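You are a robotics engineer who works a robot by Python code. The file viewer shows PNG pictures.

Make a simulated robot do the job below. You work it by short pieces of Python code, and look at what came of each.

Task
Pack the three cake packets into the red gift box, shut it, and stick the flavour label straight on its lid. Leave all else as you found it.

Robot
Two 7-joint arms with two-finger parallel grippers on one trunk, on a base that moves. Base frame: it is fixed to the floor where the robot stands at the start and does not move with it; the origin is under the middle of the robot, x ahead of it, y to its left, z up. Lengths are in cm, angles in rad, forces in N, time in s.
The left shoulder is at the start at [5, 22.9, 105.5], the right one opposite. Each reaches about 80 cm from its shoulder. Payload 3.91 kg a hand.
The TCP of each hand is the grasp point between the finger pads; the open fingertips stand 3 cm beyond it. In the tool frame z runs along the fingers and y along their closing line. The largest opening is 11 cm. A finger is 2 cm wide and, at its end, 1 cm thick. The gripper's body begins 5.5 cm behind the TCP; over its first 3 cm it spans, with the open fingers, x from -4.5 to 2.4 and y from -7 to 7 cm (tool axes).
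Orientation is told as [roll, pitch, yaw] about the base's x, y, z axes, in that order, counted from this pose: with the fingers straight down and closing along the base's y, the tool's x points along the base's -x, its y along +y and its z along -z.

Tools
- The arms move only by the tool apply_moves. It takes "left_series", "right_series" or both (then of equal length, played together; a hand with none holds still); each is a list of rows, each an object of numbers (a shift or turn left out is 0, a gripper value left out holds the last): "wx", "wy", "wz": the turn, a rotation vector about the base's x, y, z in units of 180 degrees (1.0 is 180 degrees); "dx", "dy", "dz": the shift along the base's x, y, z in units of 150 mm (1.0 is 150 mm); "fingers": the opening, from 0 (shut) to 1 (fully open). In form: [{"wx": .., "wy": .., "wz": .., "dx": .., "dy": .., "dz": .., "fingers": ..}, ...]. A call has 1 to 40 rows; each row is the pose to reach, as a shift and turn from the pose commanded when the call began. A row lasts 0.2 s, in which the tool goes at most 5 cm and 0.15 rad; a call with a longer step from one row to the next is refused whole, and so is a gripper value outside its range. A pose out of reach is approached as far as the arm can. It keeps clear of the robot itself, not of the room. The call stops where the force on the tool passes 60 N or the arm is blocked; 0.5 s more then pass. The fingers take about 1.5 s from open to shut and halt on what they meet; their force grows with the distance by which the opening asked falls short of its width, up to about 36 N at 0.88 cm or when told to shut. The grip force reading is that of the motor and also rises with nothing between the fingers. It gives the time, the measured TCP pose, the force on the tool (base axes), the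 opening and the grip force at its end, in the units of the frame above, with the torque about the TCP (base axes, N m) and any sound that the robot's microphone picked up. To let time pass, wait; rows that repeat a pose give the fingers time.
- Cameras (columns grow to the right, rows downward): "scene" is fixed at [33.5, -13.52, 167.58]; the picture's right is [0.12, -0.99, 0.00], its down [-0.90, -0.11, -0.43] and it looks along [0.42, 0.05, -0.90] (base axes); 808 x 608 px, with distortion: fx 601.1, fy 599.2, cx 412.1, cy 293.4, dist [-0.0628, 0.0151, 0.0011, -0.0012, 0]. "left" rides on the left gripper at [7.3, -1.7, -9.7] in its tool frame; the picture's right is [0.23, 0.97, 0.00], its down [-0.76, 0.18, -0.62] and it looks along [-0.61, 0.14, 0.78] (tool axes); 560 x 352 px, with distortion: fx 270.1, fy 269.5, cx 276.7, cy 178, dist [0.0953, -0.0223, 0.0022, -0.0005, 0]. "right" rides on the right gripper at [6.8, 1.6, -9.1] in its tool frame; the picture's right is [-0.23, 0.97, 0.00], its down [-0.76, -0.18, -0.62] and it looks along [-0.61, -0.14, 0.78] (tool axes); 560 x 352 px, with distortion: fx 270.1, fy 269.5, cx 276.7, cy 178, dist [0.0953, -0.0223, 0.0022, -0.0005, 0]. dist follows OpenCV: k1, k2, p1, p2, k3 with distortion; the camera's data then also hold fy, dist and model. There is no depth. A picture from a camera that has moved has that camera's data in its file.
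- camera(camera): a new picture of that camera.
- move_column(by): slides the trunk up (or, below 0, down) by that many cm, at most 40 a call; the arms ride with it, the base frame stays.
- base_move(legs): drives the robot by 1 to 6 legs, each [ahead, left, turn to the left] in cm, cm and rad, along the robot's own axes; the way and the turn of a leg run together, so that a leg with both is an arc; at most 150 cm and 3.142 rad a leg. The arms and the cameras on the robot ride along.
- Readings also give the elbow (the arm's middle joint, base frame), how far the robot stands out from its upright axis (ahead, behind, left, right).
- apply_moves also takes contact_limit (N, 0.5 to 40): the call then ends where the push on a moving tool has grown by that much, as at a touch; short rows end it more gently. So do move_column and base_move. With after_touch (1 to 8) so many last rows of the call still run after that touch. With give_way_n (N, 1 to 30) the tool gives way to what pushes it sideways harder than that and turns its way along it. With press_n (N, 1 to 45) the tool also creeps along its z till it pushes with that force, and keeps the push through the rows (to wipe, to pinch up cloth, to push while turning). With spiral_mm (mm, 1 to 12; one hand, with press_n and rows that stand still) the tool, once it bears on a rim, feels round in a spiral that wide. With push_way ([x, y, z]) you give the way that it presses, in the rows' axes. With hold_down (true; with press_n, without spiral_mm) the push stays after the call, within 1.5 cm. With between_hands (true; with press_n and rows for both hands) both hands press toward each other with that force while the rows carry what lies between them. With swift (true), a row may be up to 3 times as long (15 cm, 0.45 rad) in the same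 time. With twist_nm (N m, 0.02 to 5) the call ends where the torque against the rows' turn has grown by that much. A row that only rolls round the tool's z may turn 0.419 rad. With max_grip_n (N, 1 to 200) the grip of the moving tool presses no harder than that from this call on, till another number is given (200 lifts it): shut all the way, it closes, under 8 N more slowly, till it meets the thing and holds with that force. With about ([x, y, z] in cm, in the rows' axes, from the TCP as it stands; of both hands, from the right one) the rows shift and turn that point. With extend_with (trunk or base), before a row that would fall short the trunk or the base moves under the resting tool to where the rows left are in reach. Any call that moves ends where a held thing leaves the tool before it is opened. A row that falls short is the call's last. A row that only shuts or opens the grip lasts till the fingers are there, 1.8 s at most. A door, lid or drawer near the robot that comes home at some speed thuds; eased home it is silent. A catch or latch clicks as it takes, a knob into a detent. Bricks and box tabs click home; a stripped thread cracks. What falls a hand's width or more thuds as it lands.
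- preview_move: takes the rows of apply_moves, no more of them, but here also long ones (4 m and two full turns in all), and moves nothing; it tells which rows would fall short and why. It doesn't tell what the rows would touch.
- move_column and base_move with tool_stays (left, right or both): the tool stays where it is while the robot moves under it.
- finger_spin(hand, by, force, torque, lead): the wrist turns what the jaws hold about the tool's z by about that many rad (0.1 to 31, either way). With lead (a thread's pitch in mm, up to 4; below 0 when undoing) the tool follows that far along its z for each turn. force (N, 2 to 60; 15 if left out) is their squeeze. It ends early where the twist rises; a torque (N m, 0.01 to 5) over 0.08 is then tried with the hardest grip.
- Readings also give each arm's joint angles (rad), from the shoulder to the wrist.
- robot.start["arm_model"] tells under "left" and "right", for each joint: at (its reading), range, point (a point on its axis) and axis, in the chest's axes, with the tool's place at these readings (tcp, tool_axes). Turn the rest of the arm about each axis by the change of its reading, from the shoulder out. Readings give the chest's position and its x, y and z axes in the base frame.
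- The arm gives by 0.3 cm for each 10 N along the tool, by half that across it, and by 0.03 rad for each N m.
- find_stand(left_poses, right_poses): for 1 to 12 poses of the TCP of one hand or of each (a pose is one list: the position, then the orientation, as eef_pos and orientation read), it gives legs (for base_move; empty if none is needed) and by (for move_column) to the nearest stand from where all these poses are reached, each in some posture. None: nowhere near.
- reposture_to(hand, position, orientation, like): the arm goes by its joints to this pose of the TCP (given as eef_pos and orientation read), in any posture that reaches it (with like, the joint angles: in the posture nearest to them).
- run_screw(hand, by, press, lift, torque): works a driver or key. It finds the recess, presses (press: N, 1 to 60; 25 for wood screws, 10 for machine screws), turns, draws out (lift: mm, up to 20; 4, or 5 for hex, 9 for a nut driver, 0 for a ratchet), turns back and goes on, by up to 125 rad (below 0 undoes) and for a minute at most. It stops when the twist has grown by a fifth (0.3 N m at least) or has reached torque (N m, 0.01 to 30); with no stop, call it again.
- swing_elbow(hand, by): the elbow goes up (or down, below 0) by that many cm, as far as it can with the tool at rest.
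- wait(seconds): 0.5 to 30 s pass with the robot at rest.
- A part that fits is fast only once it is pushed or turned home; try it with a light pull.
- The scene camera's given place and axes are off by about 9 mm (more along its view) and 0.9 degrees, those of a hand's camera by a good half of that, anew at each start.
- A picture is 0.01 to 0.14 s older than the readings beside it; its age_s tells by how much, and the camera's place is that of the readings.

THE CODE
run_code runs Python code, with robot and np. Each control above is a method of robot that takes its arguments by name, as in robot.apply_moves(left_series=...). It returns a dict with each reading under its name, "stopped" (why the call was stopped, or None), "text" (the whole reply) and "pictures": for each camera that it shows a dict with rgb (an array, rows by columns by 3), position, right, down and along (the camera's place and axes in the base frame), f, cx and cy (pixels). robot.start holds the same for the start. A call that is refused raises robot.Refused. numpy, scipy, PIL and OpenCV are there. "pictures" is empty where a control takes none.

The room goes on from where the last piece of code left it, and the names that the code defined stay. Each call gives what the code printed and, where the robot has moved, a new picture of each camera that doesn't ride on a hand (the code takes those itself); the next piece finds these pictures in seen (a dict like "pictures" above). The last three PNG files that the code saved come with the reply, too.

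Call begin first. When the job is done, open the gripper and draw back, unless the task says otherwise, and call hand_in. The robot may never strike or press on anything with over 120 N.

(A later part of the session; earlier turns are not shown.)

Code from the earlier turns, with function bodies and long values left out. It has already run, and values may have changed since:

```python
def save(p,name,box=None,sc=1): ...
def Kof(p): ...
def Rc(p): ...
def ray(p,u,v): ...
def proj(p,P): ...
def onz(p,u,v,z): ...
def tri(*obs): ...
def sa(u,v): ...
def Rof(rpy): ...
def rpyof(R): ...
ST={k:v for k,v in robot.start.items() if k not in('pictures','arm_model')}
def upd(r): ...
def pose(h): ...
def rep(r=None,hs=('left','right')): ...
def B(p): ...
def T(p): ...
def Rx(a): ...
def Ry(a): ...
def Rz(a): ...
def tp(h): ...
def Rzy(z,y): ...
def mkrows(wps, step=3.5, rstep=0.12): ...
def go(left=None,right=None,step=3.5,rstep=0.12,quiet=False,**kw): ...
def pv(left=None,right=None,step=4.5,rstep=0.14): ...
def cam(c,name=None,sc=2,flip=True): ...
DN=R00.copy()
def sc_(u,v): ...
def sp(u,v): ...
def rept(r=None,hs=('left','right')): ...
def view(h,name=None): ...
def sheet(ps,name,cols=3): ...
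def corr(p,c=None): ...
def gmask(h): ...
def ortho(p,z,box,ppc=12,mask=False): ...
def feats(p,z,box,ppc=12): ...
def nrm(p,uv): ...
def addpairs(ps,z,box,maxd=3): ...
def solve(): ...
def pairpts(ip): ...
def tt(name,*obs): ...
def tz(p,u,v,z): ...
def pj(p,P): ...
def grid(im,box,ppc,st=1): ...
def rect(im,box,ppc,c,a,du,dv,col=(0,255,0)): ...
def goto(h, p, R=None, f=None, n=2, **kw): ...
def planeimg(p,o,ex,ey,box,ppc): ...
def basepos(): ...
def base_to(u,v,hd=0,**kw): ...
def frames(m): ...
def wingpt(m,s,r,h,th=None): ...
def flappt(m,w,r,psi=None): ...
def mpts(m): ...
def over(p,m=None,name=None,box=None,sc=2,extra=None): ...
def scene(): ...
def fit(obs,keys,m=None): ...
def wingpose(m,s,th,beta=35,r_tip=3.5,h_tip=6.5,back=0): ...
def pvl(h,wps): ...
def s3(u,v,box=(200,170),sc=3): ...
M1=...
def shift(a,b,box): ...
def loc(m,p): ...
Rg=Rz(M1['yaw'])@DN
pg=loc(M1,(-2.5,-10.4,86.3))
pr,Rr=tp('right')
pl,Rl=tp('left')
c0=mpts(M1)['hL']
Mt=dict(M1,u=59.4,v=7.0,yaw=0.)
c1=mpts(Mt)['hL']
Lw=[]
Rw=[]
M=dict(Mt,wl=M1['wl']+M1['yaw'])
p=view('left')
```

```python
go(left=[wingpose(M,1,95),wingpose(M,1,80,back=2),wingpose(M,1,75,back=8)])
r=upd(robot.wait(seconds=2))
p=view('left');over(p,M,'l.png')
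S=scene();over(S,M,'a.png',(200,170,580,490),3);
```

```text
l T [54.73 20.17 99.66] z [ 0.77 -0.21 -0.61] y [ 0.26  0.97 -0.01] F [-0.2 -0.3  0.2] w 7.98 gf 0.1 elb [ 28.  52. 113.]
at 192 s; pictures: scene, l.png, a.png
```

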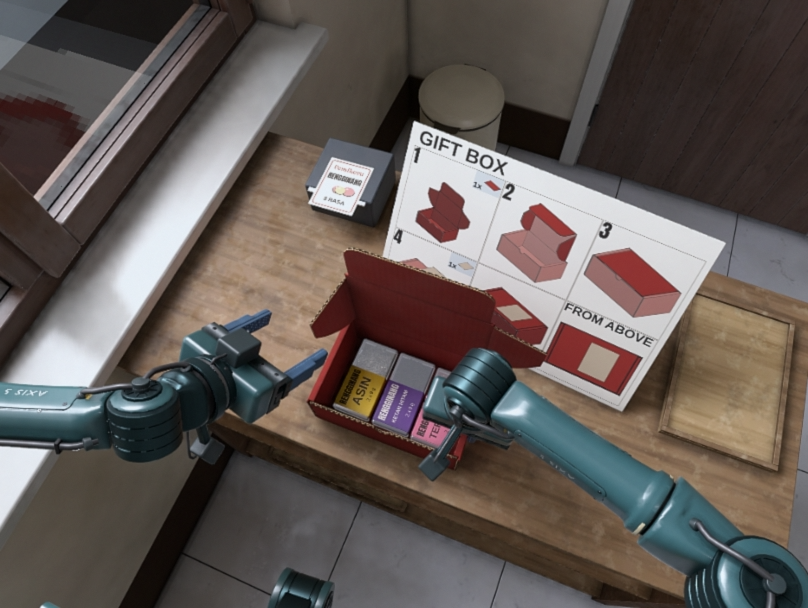

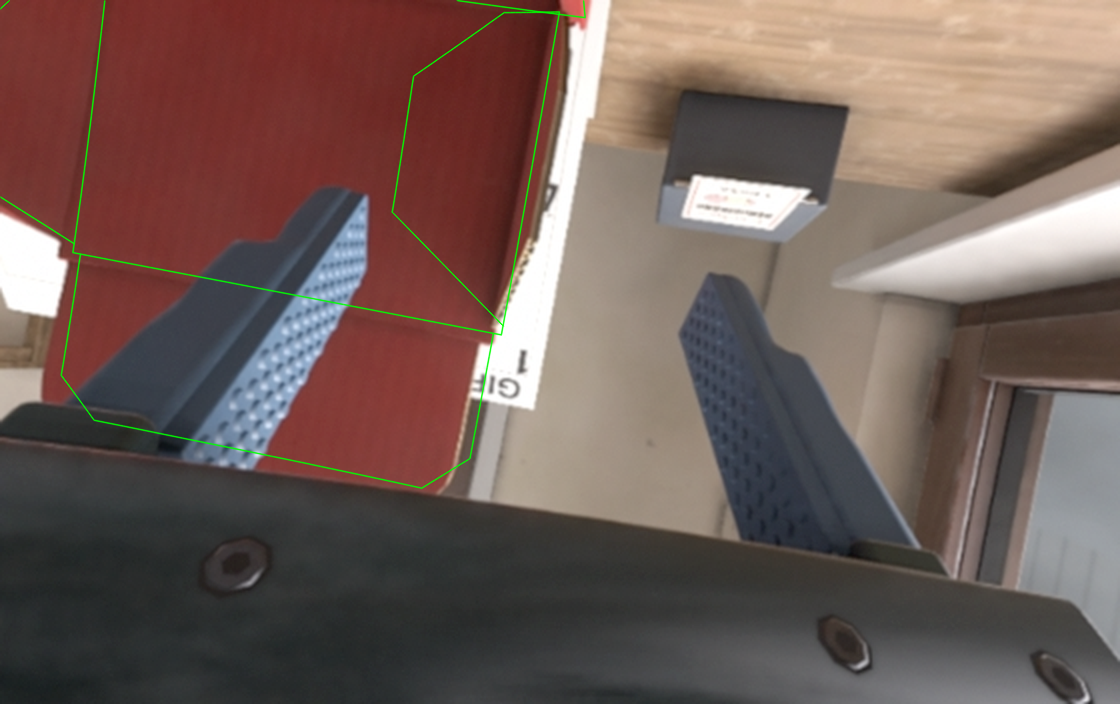

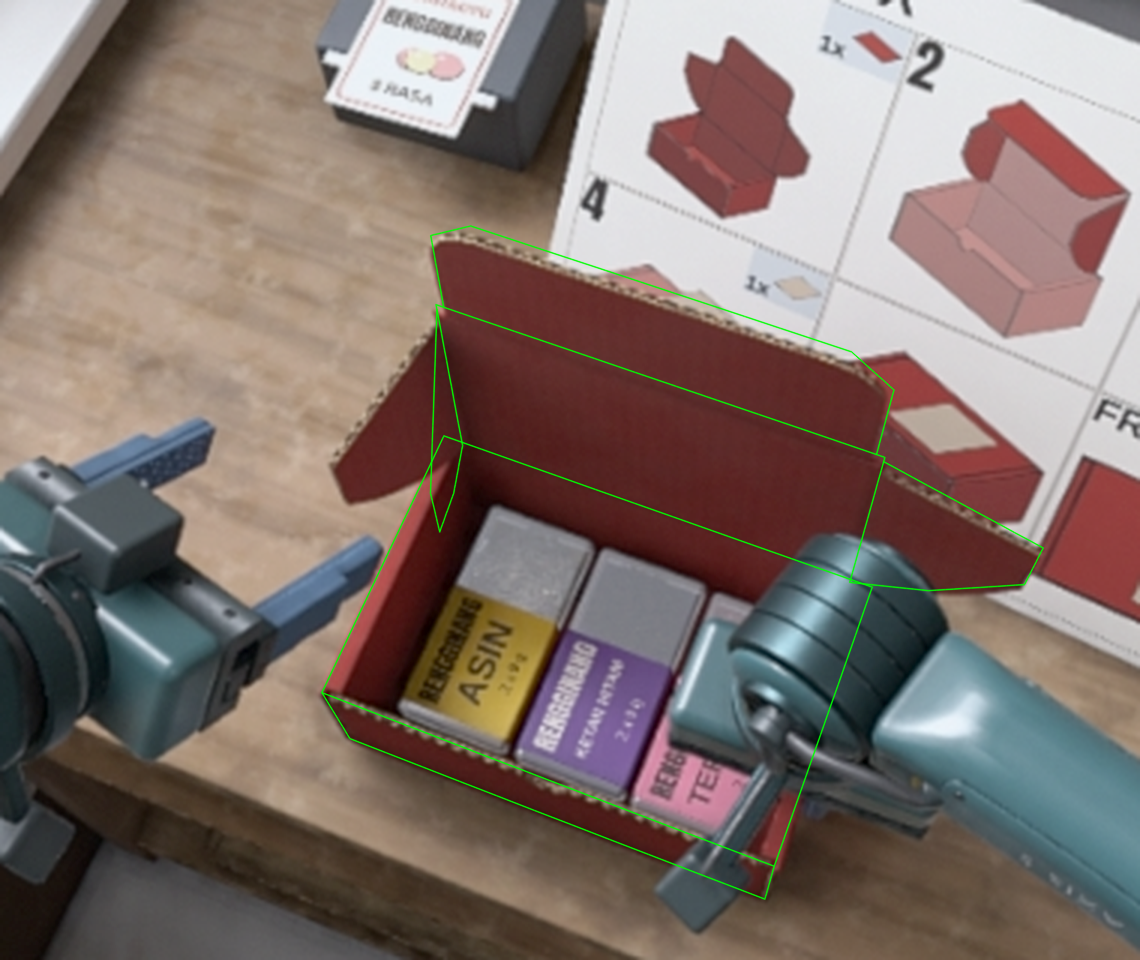

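```python
M=fit([(S,'FLt',*s3(324,694)),(S,'FLb',*s3(351,741)),(S,'wR1',*s3(1040,552)),(S,'wL1',*s3(332,462)),(S,'wL2',*s3(349,503)),(S,'lidR',*s3(887,457)),(p,'lidL',492/2,343/2),(p,'lidR',66/2,260/2),(p,'wL1',533/2,240/2)],['u','v','yaw','phi','wl'])
```

```text
{'u': 59.27, 'v': 6.87, 'yaw': -0.21, 'phi': -3.03, 'psi': 0.0, 'wl': 73.2, 'wr': -0.24} res [-0.4  0.3 -0.1 -0.1  1.9 -0.3  0.2 -0.7 -1.2 -0.8  0.3  0.7  2.5 -4.9  0.8 -4.6 -0.4 -1.3]
at 192 s; pictures: none, as the robot has not moved
```

```python
go(right=[(None,None,3.5)],max_grip_n=200,quiet=True)
pr,Rr=tp('right')
go(right=[(pr+[0,0,6],Rr),((54,-22,100),Rz(-30)@DN)])
go(left=[wingpose(M,1,74,back=5)+(3,),wingpose(M,1,74)],step=2)
go(left=[(None,None,0.6)],quiet=True)
def arc(h,s,ths,**kw):
    for i in range(4):
        if not ths: break
        r=go(**{h:[wingpose(M,s,th,**kw) for th in ths]},contact_limit=8)
        if r['stopped'] and 'left the tool' in r['text']:
            z=tp(h)[0]; k=int(np.argmin([np.linalg.norm(wingpose(M,s,th,**kw)[0]-z) for th in ths])); ths=ths[k+1:]
        else: break
arc('left',1,[80,86,92,98,104,110,116,122,128,133])
print(ST['left_torque'])
p=view('left');over(p,dict(M,wl=131),'l.png')
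S=scene();over(S,dict(M,wl=131),'a.png',(200,170,580,490),3);
```

```text
r T [ 54.04 -21.98  99.98] z [ 0.  0. -1.] y [0.5  0.87 0.01] F [ 0.   0.4 -0.3] w 3.53 gf 0.1 elb [ 36. -46. 115.]
l T [60.67 18.34 94.18] z [ 0.75 -0.23 -0.62] y [ 0.28  0.96 -0.01] F [-0.1  0.3 -0.2] w 2.94 gf 0.1 elb [ 33.  49. 112.]
l T [61.93 12.62 94.82] z [ 0.57  0.56 -0.61] y [-0.68  0.73  0.03] F [-0.1 -0.8 -0.2] w 0.54 gf 1.3 elb [ 46.  31. 111.]
[-0.04, 0.02, -0.08]
at 200 s; pictures: scene, l.png, a.png
```

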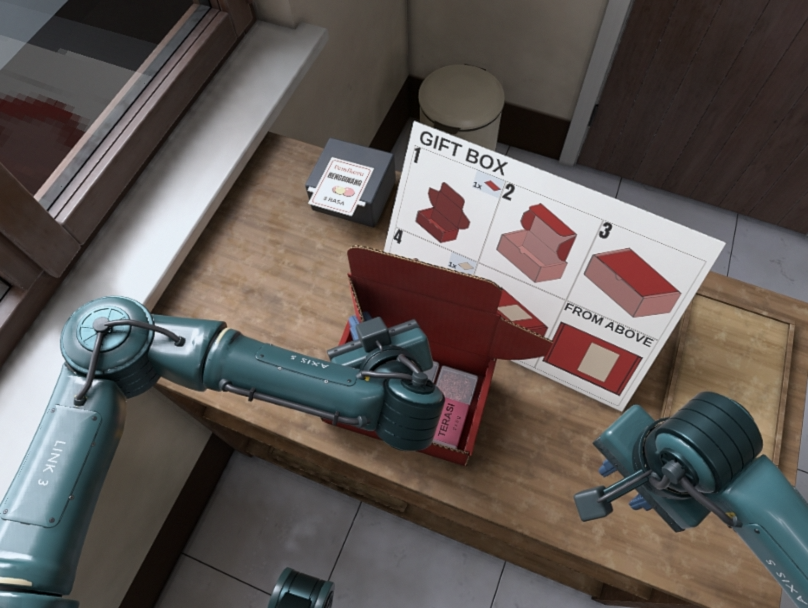

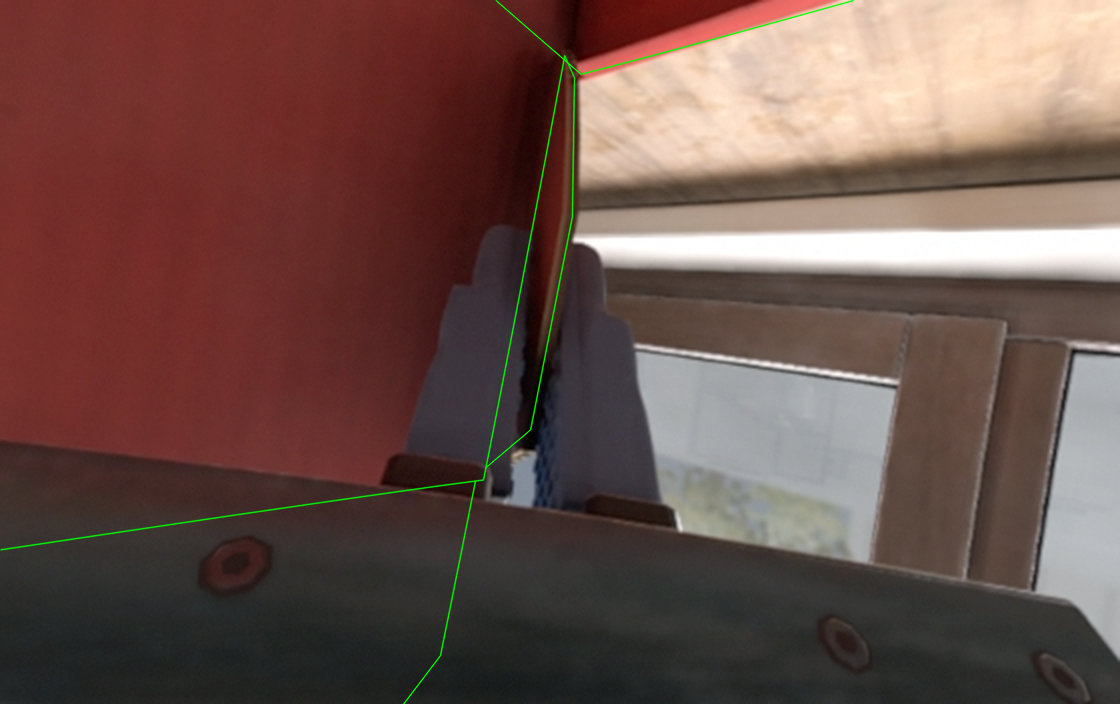

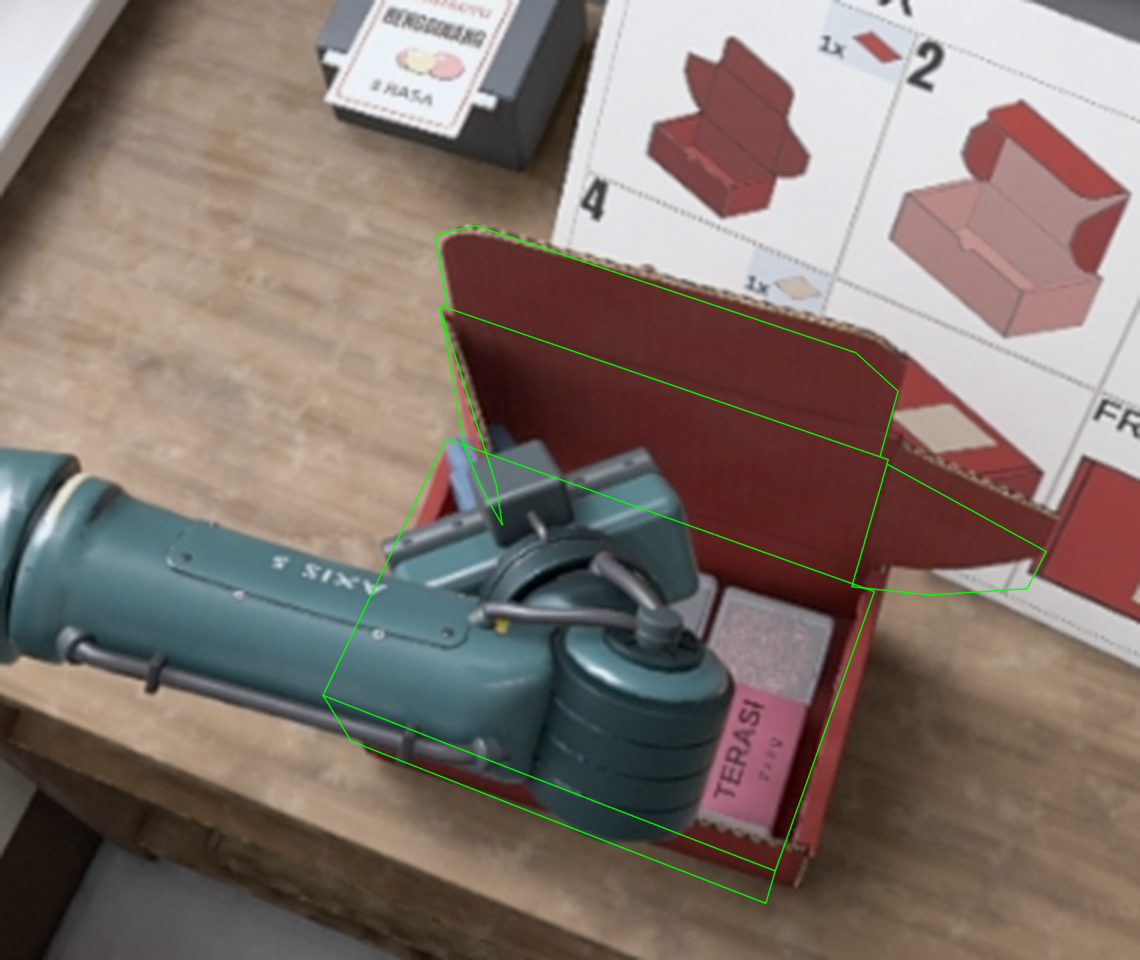

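```python
go(left=[wingpose(M,1,th) for th in (125,115,105)],quiet=True)
go(left=[(None,None,5)],quiet=True)
go(left=[wingpose(M,1,92),wingpose(M,1,85,back=3),wingpose(M,1,75,back=8)])
r=upd(robot.wait(seconds=2))
p=view('left');over(p,dict(M,wl=90),'l.png')
S=scene();over(S,dict(M,wl=90),'a.png',(200,170,580,490),3);
```

```text
l T [54.61 19.88 99.52] z [ 0.76 -0.22 -0.61] y [ 0.26  0.96 -0.02] F [-0.8  0.1 -0.3] w 5.03 gf 0.0 elb [ 28.  51. 115.]
at 207 s; pictures: scene, l.png, a.png
```

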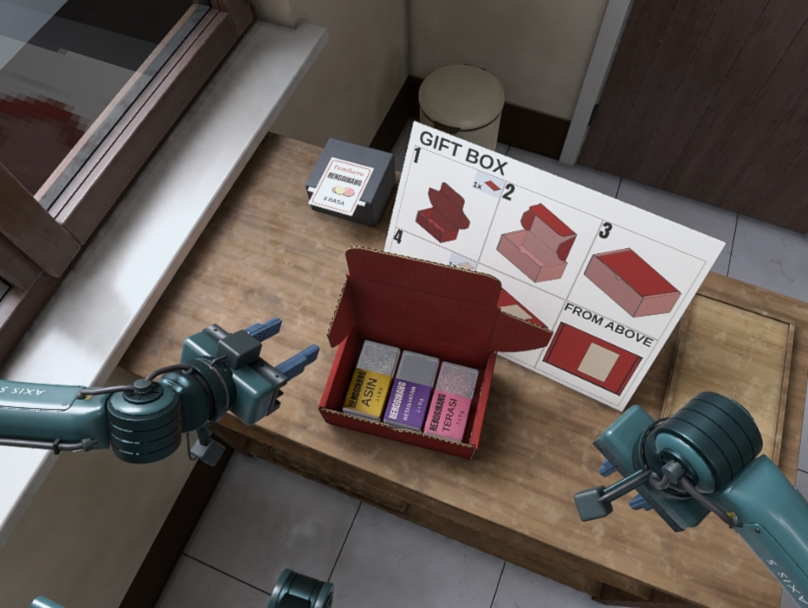

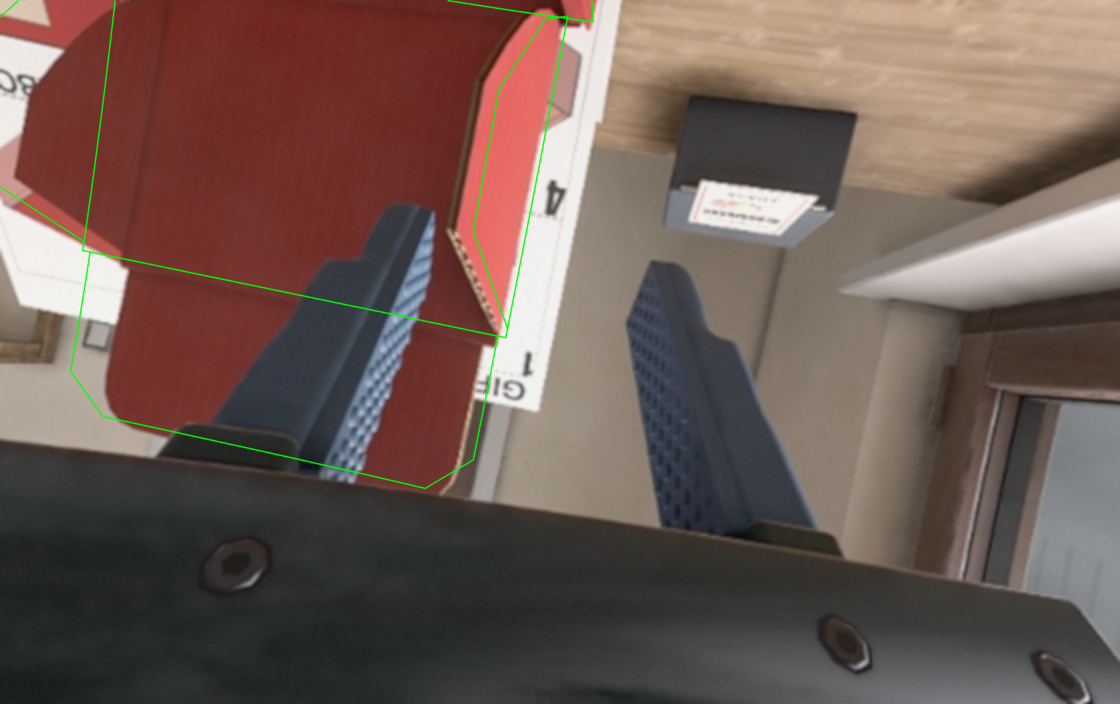

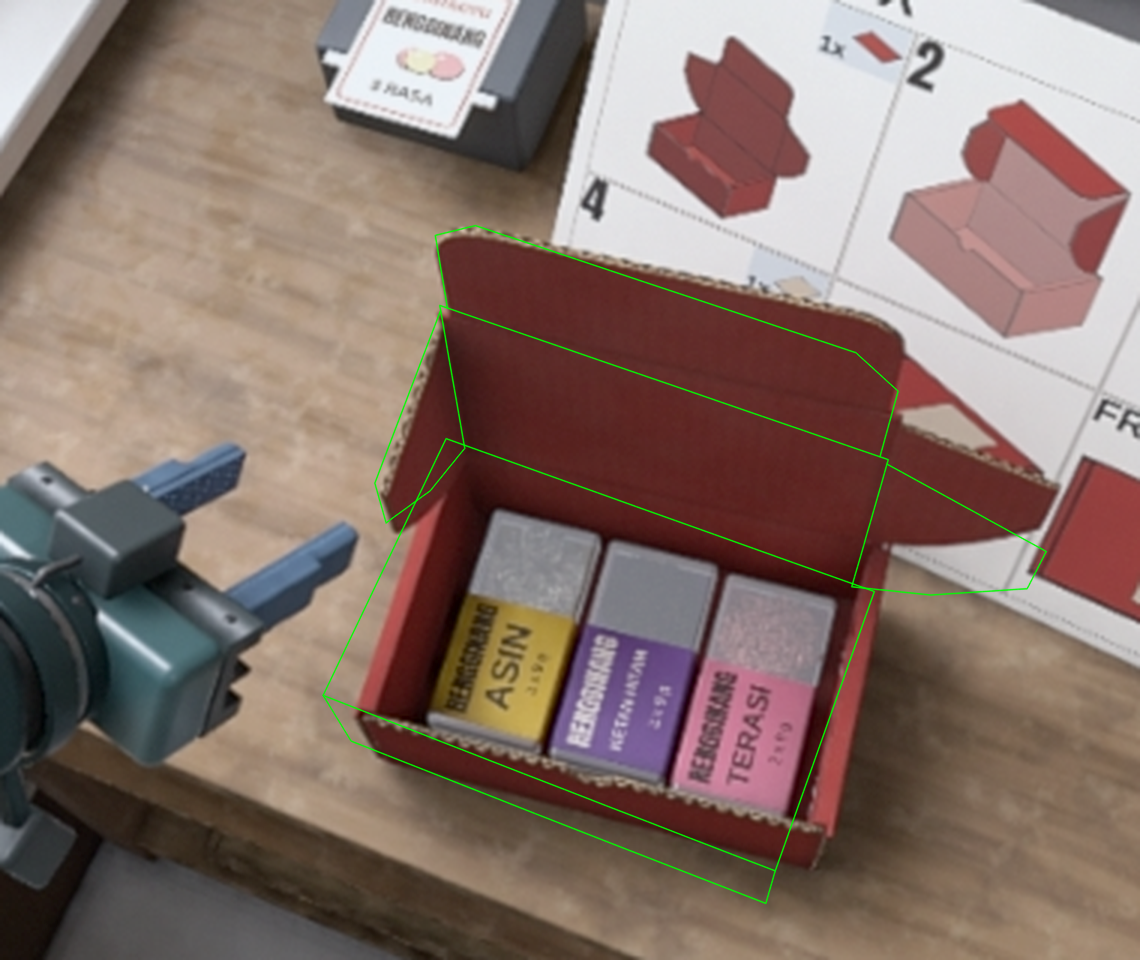

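```python
HZ=86.15;LL=13.45
M=fit([(S,'FLt',*s3(357,712)),(S,'FLb',*s3(378,757)),(S,'FRt',*s3(833,835)),(S,'FRb',*s3(816,868)),(S,'wR1',*s3(1058,485)),(S,'wL1',*s3(381,492)),(S,'wL2',*s3(396,532)),(S,'lidR',*s3(901,413)),(p,'lidL',496/2,347/2),(p,'lidR',123/2,265/2),(p,'wL1',451/2,231/2),(p,'wL2',480/2,82/2),(p,'wR1',15/2,175/2)],['u','v','yaw','phi','wl'])
```

```text
{'u': 60.24, 'v': 5.94, 'yaw': 6.69, 'phi': -2.77, 'psi': 0.0, 'wl': 85.93, 'wr': -0.24} res [-0.3  0.7  1.3  0.7 -1.4 -0.5 -0.4  0.5  2.   1.   0.3 -0.  -0.8 -0.3  0.8 -0.   1.8 -2.6  0.5 -0.5  1.1 -2.4 -1.1  0.9  0.5 -0.4]
at 207 s; pictures: none, as the robot has not moved
```

```python
def holdpose(m,s,back=0,tilt=50,tipu=-1.8,tipz=83.9):
    R=Rz(m['yaw'])@Ry(-tilt)@DN
    return loc(m,(tipu,s*10.4,tipz))-(3+back)*R[:,2],R
pvl('left',[holdpose(M,1,9),holdpose(M,1,0)])
go(left=[(holdpose(M,1,9)[0]+[0,0,2],holdpose(M,1)[1],3.5),holdpose(M,1,6)])
p=view('left');over(p,M,'l.png');
```

```text
left hand would fall short: row 1 (row 1: joint 4 at its end (1 is at the shoulder); short by 5.7 cm and 0.192 rad; another posture of the arm reaches the last pose; with extend_with the robot looks for a place from which the rows are in reach)
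l T [52.46 18.27 97.16] z [ 0.77 -0.1  -0.63] y [ 0.13  0.99 -0.01] F [ 0.5 -0.3 -0.9] w 3.53 gf 0.1 elb [ 32.  49. 114.]
  !! left hand out of reach, approached as far as the arm can: row 2 (row 2: joint 4 at its end (1 is at the shoulder); short by 1.3 cm and 0.052 rad)
at 208 s; pictures: scene, l.png
```

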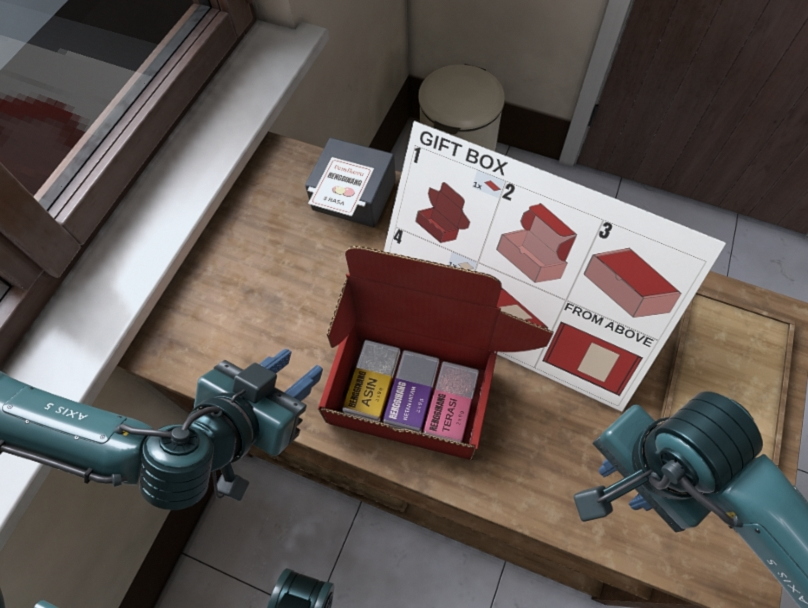

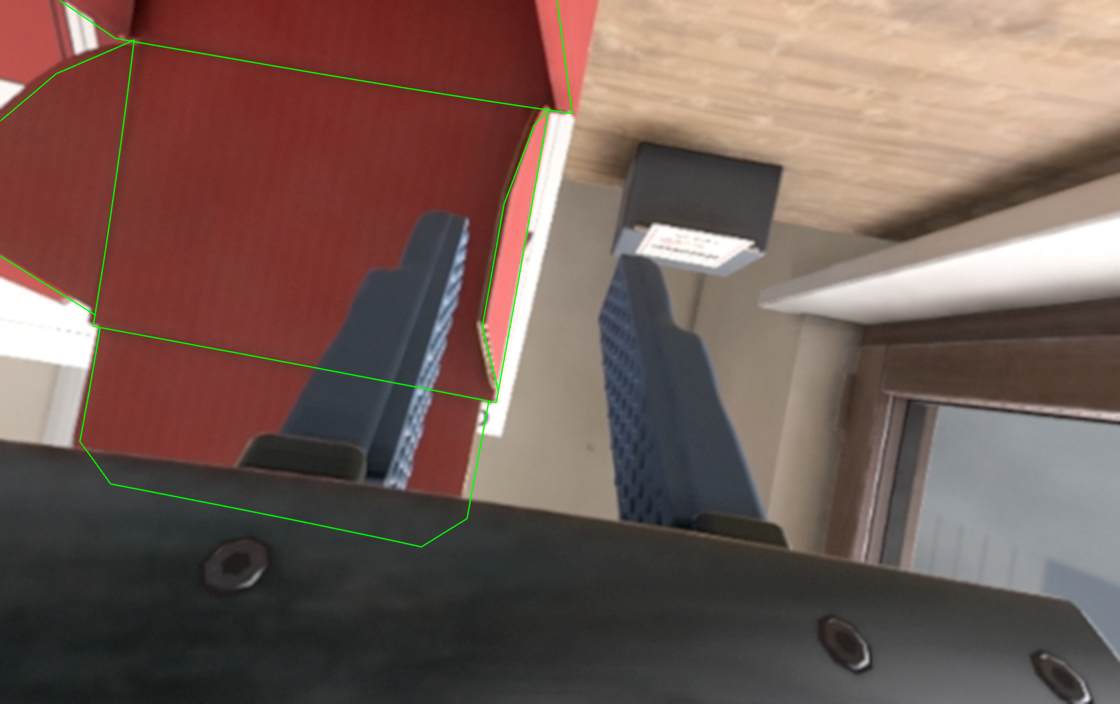

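```python
ph,Rh=holdpose(M,1)
r=go(left=[(ph+[-1,0.3,7],Rh),(ph+[-0.3,0,4.5],Rh)])
if 'out of reach' not in r['text']:
    r=goto('left',ph,Rh,step=1,contact_limit=4)
p=view('left');over(p,M,'l.png');
```

```text
l T [54.3  15.5  90.37] z [ 0.76  0.09 -0.64] y [-0.12  0.99 -0.  ] F [-0.4  0.  -0.4] w 3.53 gf 0.2 elb [ 39.  43. 111.]
l T [54.9  15.88 85.83] z [ 0.76  0.08 -0.64] y [-0.11  0.99 -0.  ] F [-0.3 -0.1  0.3] w 3.53 gf 0.1 elb [ 39.  43. 108.]
at 212 s; pictures: scene, l.png
```

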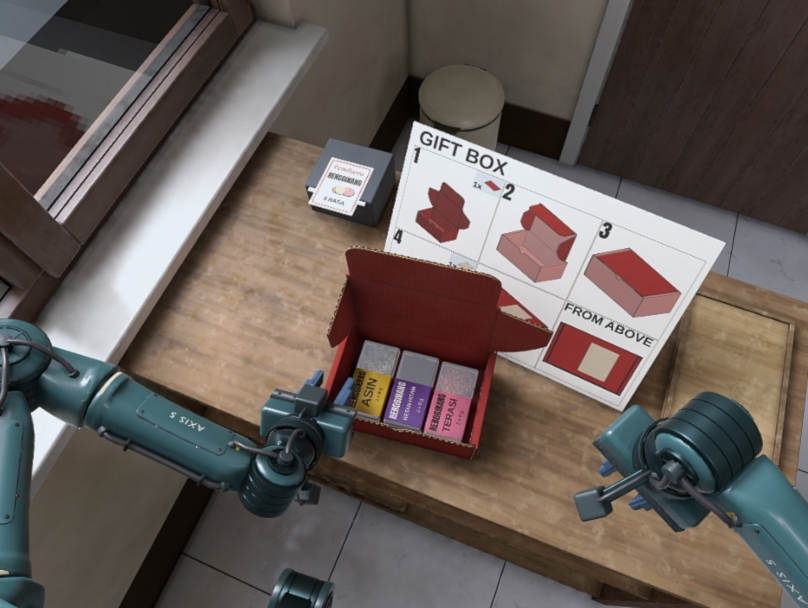

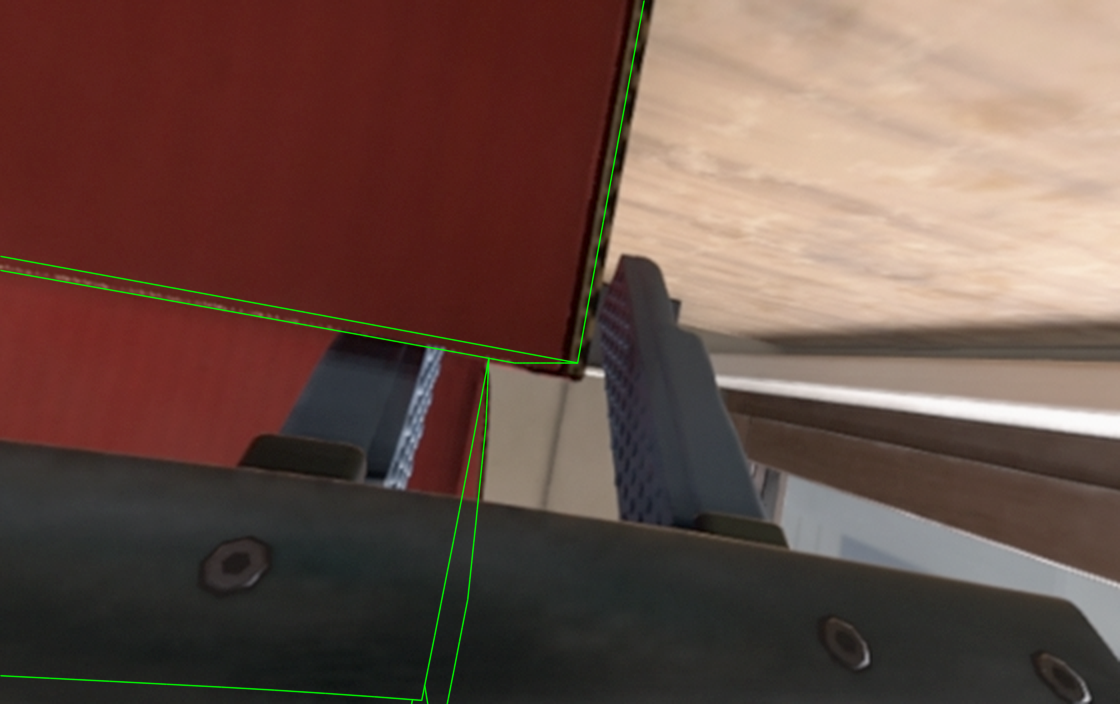

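```python
go(left=[(None,None,0)],max_grip_n=15)
def carry(h,m0,m1,n=6):
    p0,R0_=tp(h);c0=np.array([m0['u'],m0['v'],0]);c1=np.array([m1['u'],m1['v'],0]);W=[]
    for k in range(1,n+1):
        t=k/n;Q=Rz((m1['yaw']-m0['yaw'])*t);W.append((c0+(c1-c0)*t+Q@(p0-c0),Q@R0_))
    return go(**{h:W})
M2=dict(M,u=59.3,v=7.0,yaw=0.);carry('left',M,M2);M=M2
FLIP=np.diag([-1.,-1,1])
def wp_r(th,**kw):
    p,R=wingpose(M,-1,th,**kw);return p,R@FLIP
pvl('right',[wp_r(0,back=8)]+[wp_r(th) for th in range(0,141,10)])
p1,R1_=wp_r(0,back=8)
go(right=[((58,-22,102),Rz(-70)@DN,3),(p1+[-1,-2,2],R1_),(p1,R1_)])
p=view('right');over(p,M,'r.png')
S=scene();over(S,M,'a.png',(250,170,680,490),3);
```

```text
l T [54.96 15.8  85.91] z [ 0.76  0.09 -0.64] y [-0.12  0.99 -0.  ] F [-0.1 -0.4 -0.2] w 0.92 gf 23.1 elb [ 40.  43. 108.]
l T [55.13 17.4  85.83] z [ 0.77 -0.   -0.64] y [ 0.  1. -0.] F [-0.3 -1.3  3.2] w 0.91 gf 22.5 elb [ 37.  45. 109.]
right hand would fall short: row 15, 16 (row 15: joint 7 at its end (1 is at the shoulder); short by 0.3 cm and 1.431 rad; another posture of the arm reaches the last pose; with extend_with the robot looks for a place from which the rows are in reach)
r T [ 66.7  -15.51  98.84] z [-0.03  0.82 -0.57] y [ 1.    0.   -0.06] F [-0.4 -0.7  0.4] w 3.0 gf 0.1 elb [ 39. -42. 108.]
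at 219 s; pictures: scene, r.png, a.png
```

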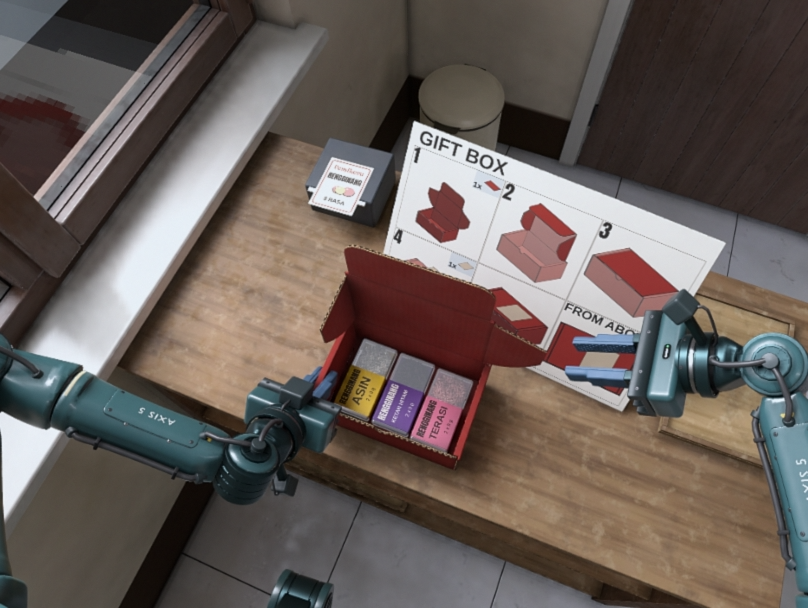

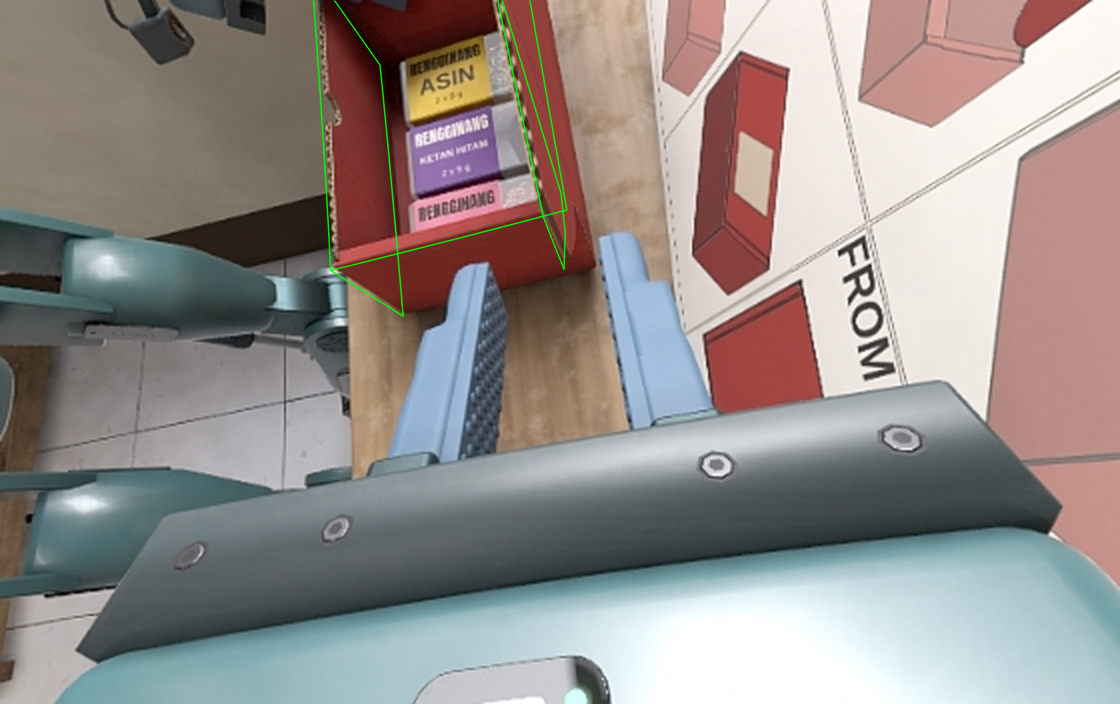

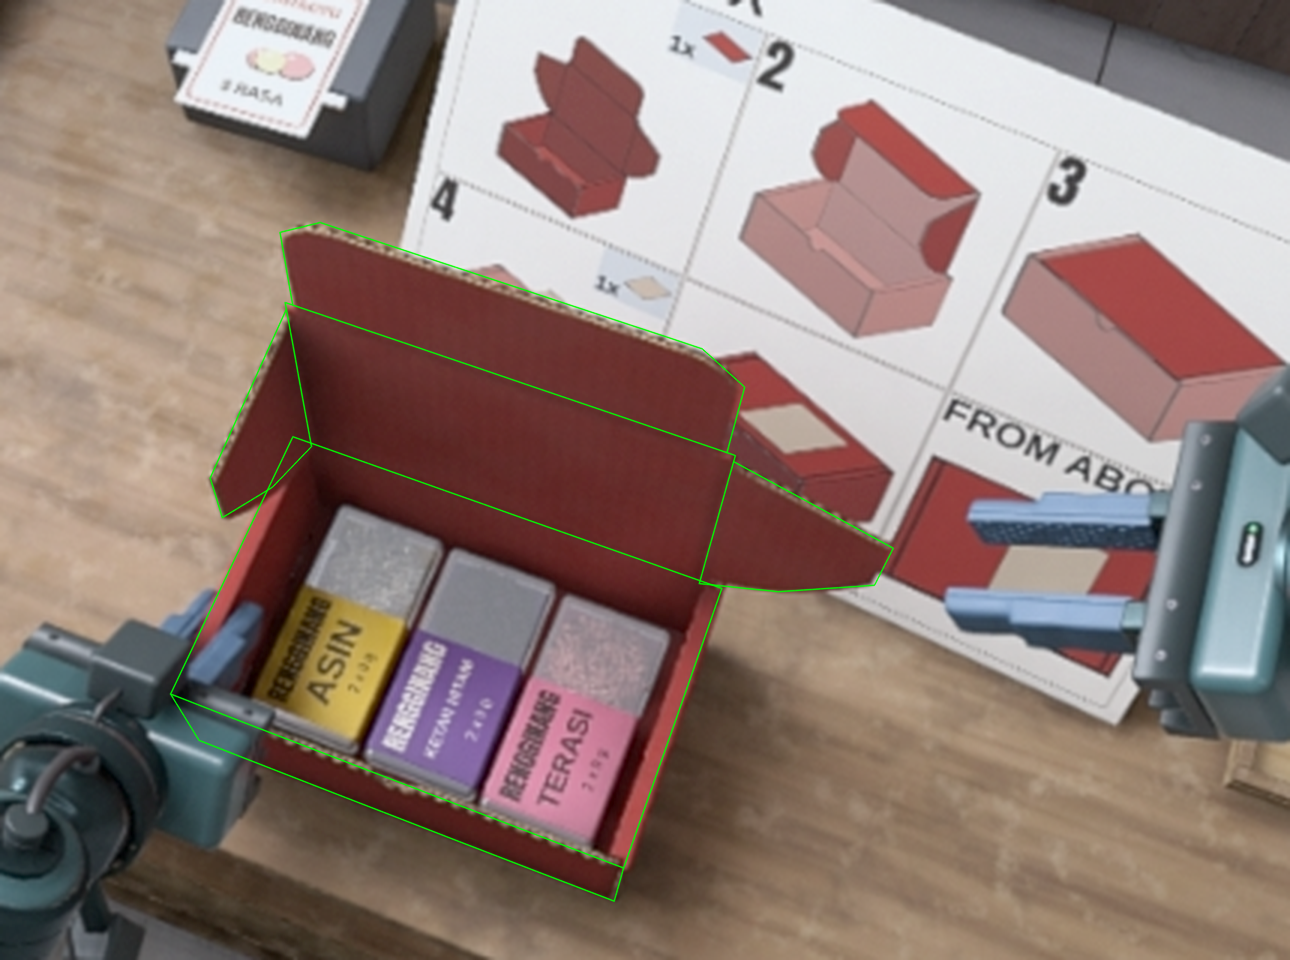

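```python
print(ST['right_joint angles'])
for beta in (25,35,45,55):
    pvl('right',[wp_r(0,beta=beta)]+[wp_r(th,beta=beta) for th in range(5,141,5)])
```

```text
[1.253, 0.745, -1.183, 1.234, -0.942, 1.293, -1.199]
every row is in reach
every row is in reach
every row is in reach
every row is in reach
at 219 s; pictures: scene
```

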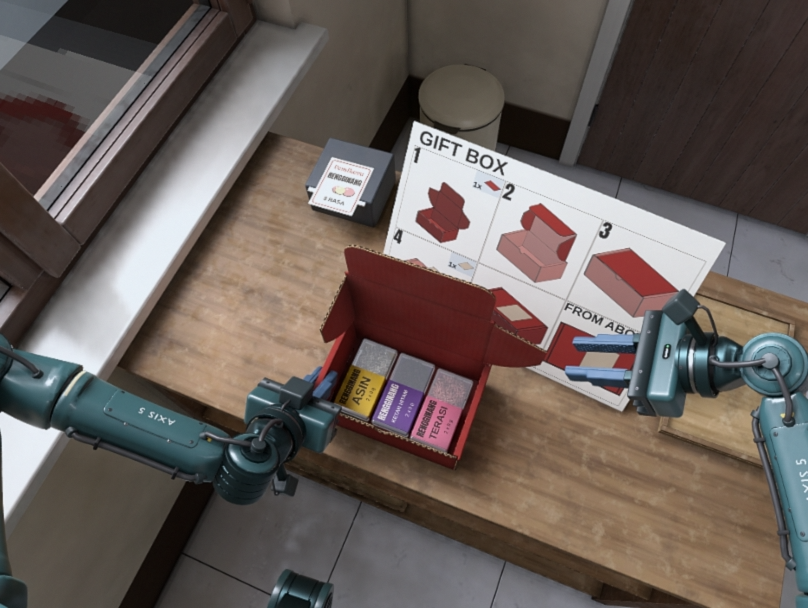

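```python
goto('right',*wp_r(0),step=2)
go(right=[(None,None,0.6)],quiet=True)
def arc(h,fn,ths,**kw):
    for i in range(5):
        if not len(ths): break
        r=go(**{h:[fn(th) for th in ths]},**kw)
        if r['stopped'] and 'left the tool' in r['text']:
            z=tp(h)[0]; k=int(np.argmin([np.linalg.norm(fn(th)[0]-z) for th in ths])); ths=ths[k+1:]
        else: break
    return r
arc('right',wp_r,list(range(5,111,5)),contact_limit=8)
print(ST['right_joint angles'])
p=view('right');over(p,dict(M,wr=108),'r.png')
S=scene();over(S,dict(M,wr=108),'a.png',(200,170,580,520),3);
```

```text
r T [66.34 -8.69 94.31] z [-0.03  0.82 -0.57] y [ 1.    0.   -0.05] F [ 0.5  0.  -0.1] w 3.0 gf 0.0 elb [ 41. -39. 106.]
r T [61.   -0.79 94.5 ] z [ 0.74 -0.28 -0.6 ] y [-0.34 -0.94  0.02] F [ 0.1 -0.6 -0.3] w 0.64 gf 0.5 elb [ 46. -26. 107.]
[1.312, 0.166, -1.592, 1.761, -2.712, 1.88, 1.812]
at 226 s; pictures: scene, r.png, a.png
```

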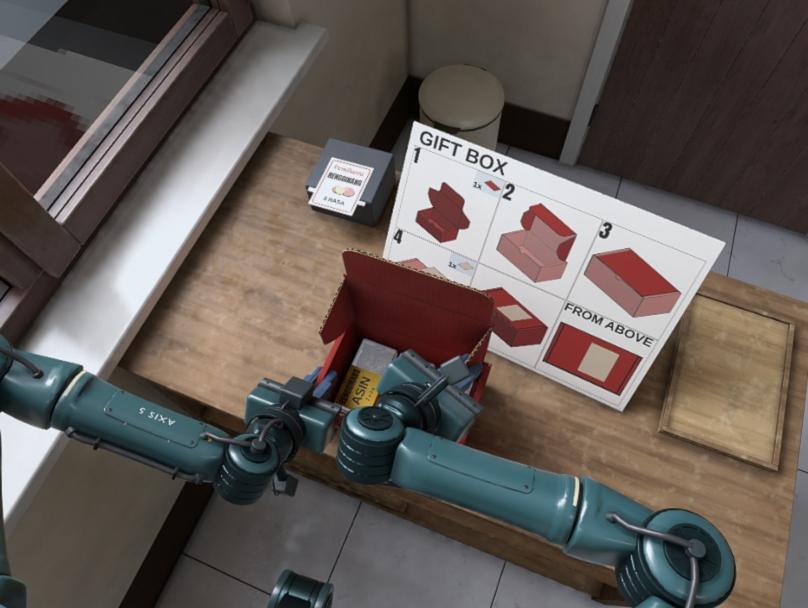

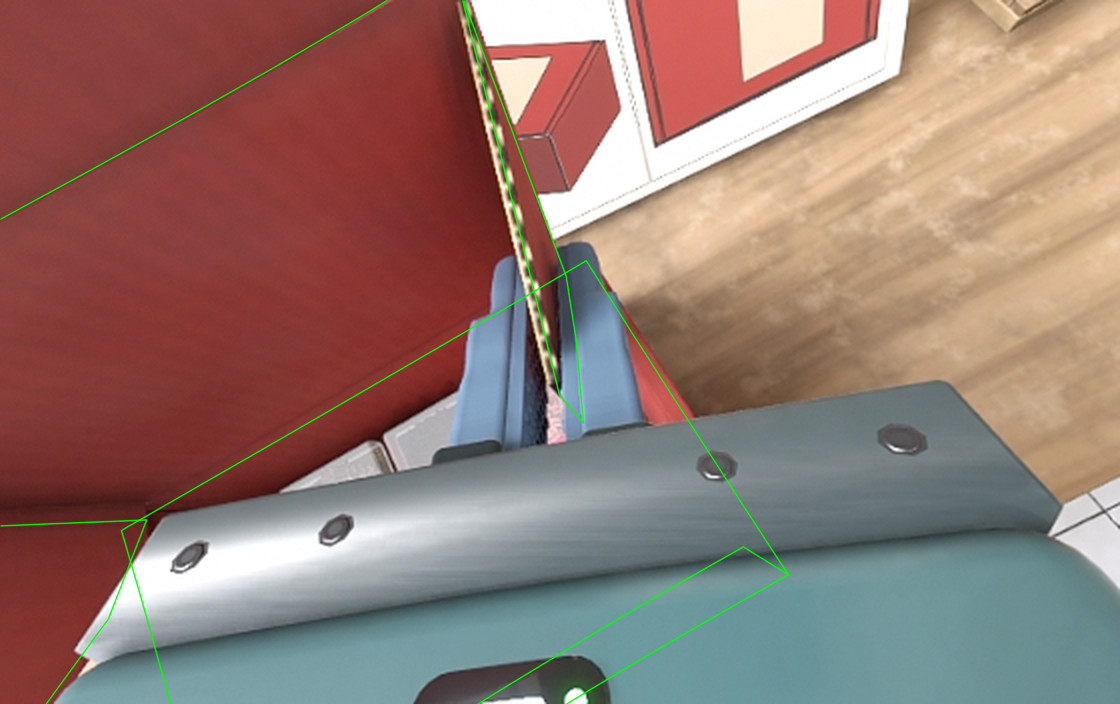

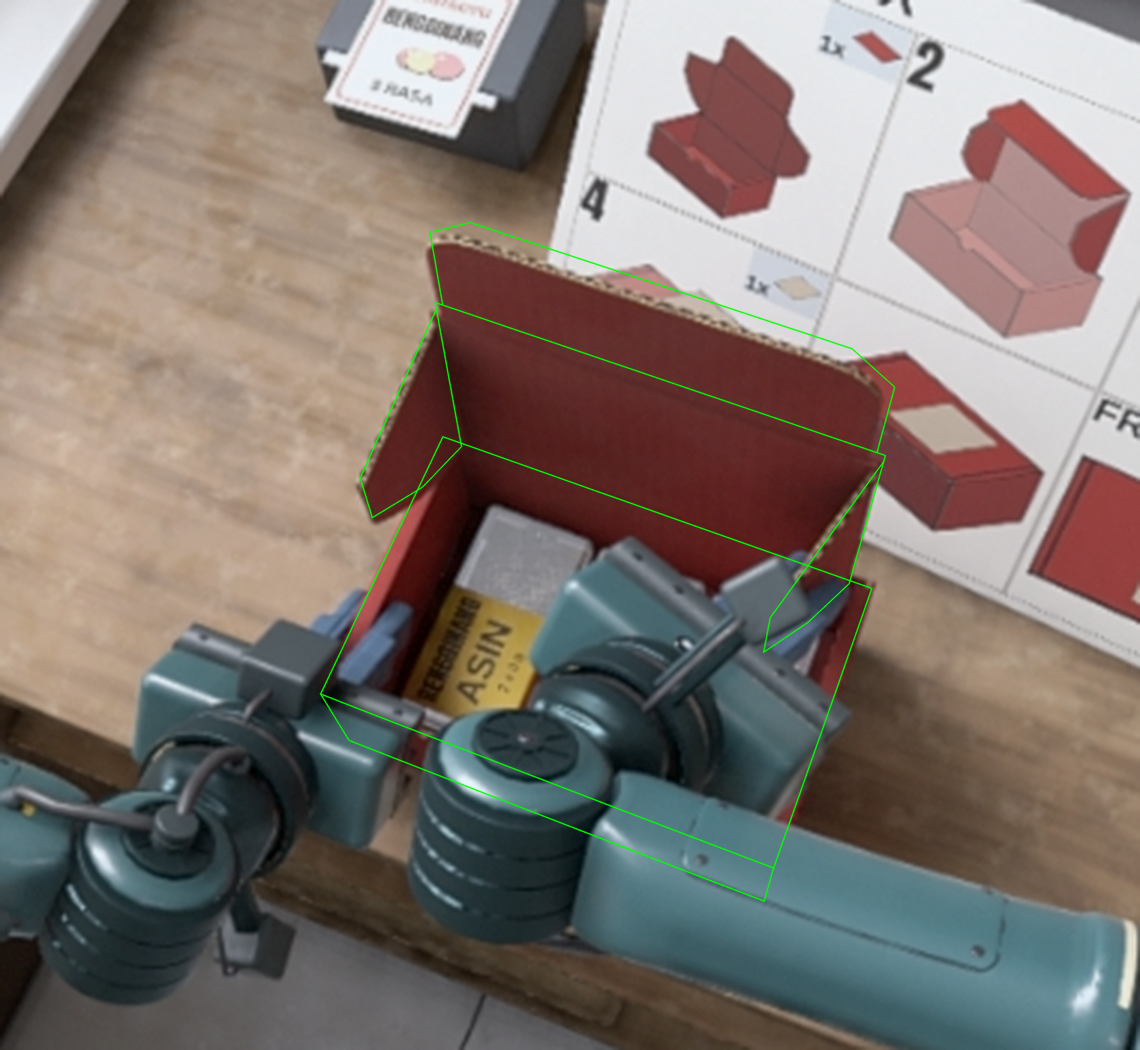

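```python
r=arc('right',wp_r,[115,120,125,130,134,138],contact_limit=5)
print(ST['right_joint angles'])
p=view('right');over(p,dict(M,wr=136),'r.png')
arc('right',wp_r,[130,120,110],quiet=True)
go(right=[(None,None,5)],quiet=True)
go(right=[wp_r(95),wp_r(88,back=3),wp_r(75,back=7)])
r=upd(robot.wait(seconds=2))
p=view('right');over(p,dict(M,wr=92),'b.png')
S=scene();over(S,dict(M,wr=92),'a.png',(200,170,580,520),3);
```

```text
r T [62.28  1.65 94.58] z [ 0.52 -0.61 -0.6 ] y [-0.74 -0.67  0.03] F [-0.6 -1.8 -0.5] w 0.66 gf 1.1 elb [ 46. -16. 112.]
[1.466, -0.152, -1.747, 1.253, -2.342, 1.991, 2.157]
r T [55.49 -5.58 98.99] z [ 0.76  0.21 -0.61] y [ 0.26 -0.97 -0.02] F [-0.5 -0.2 -0.3] w 4.97 gf 0.0 elb [ 42. -37. 123.]
at 234 s; pictures: scene, r.png, b.png, a.png
```

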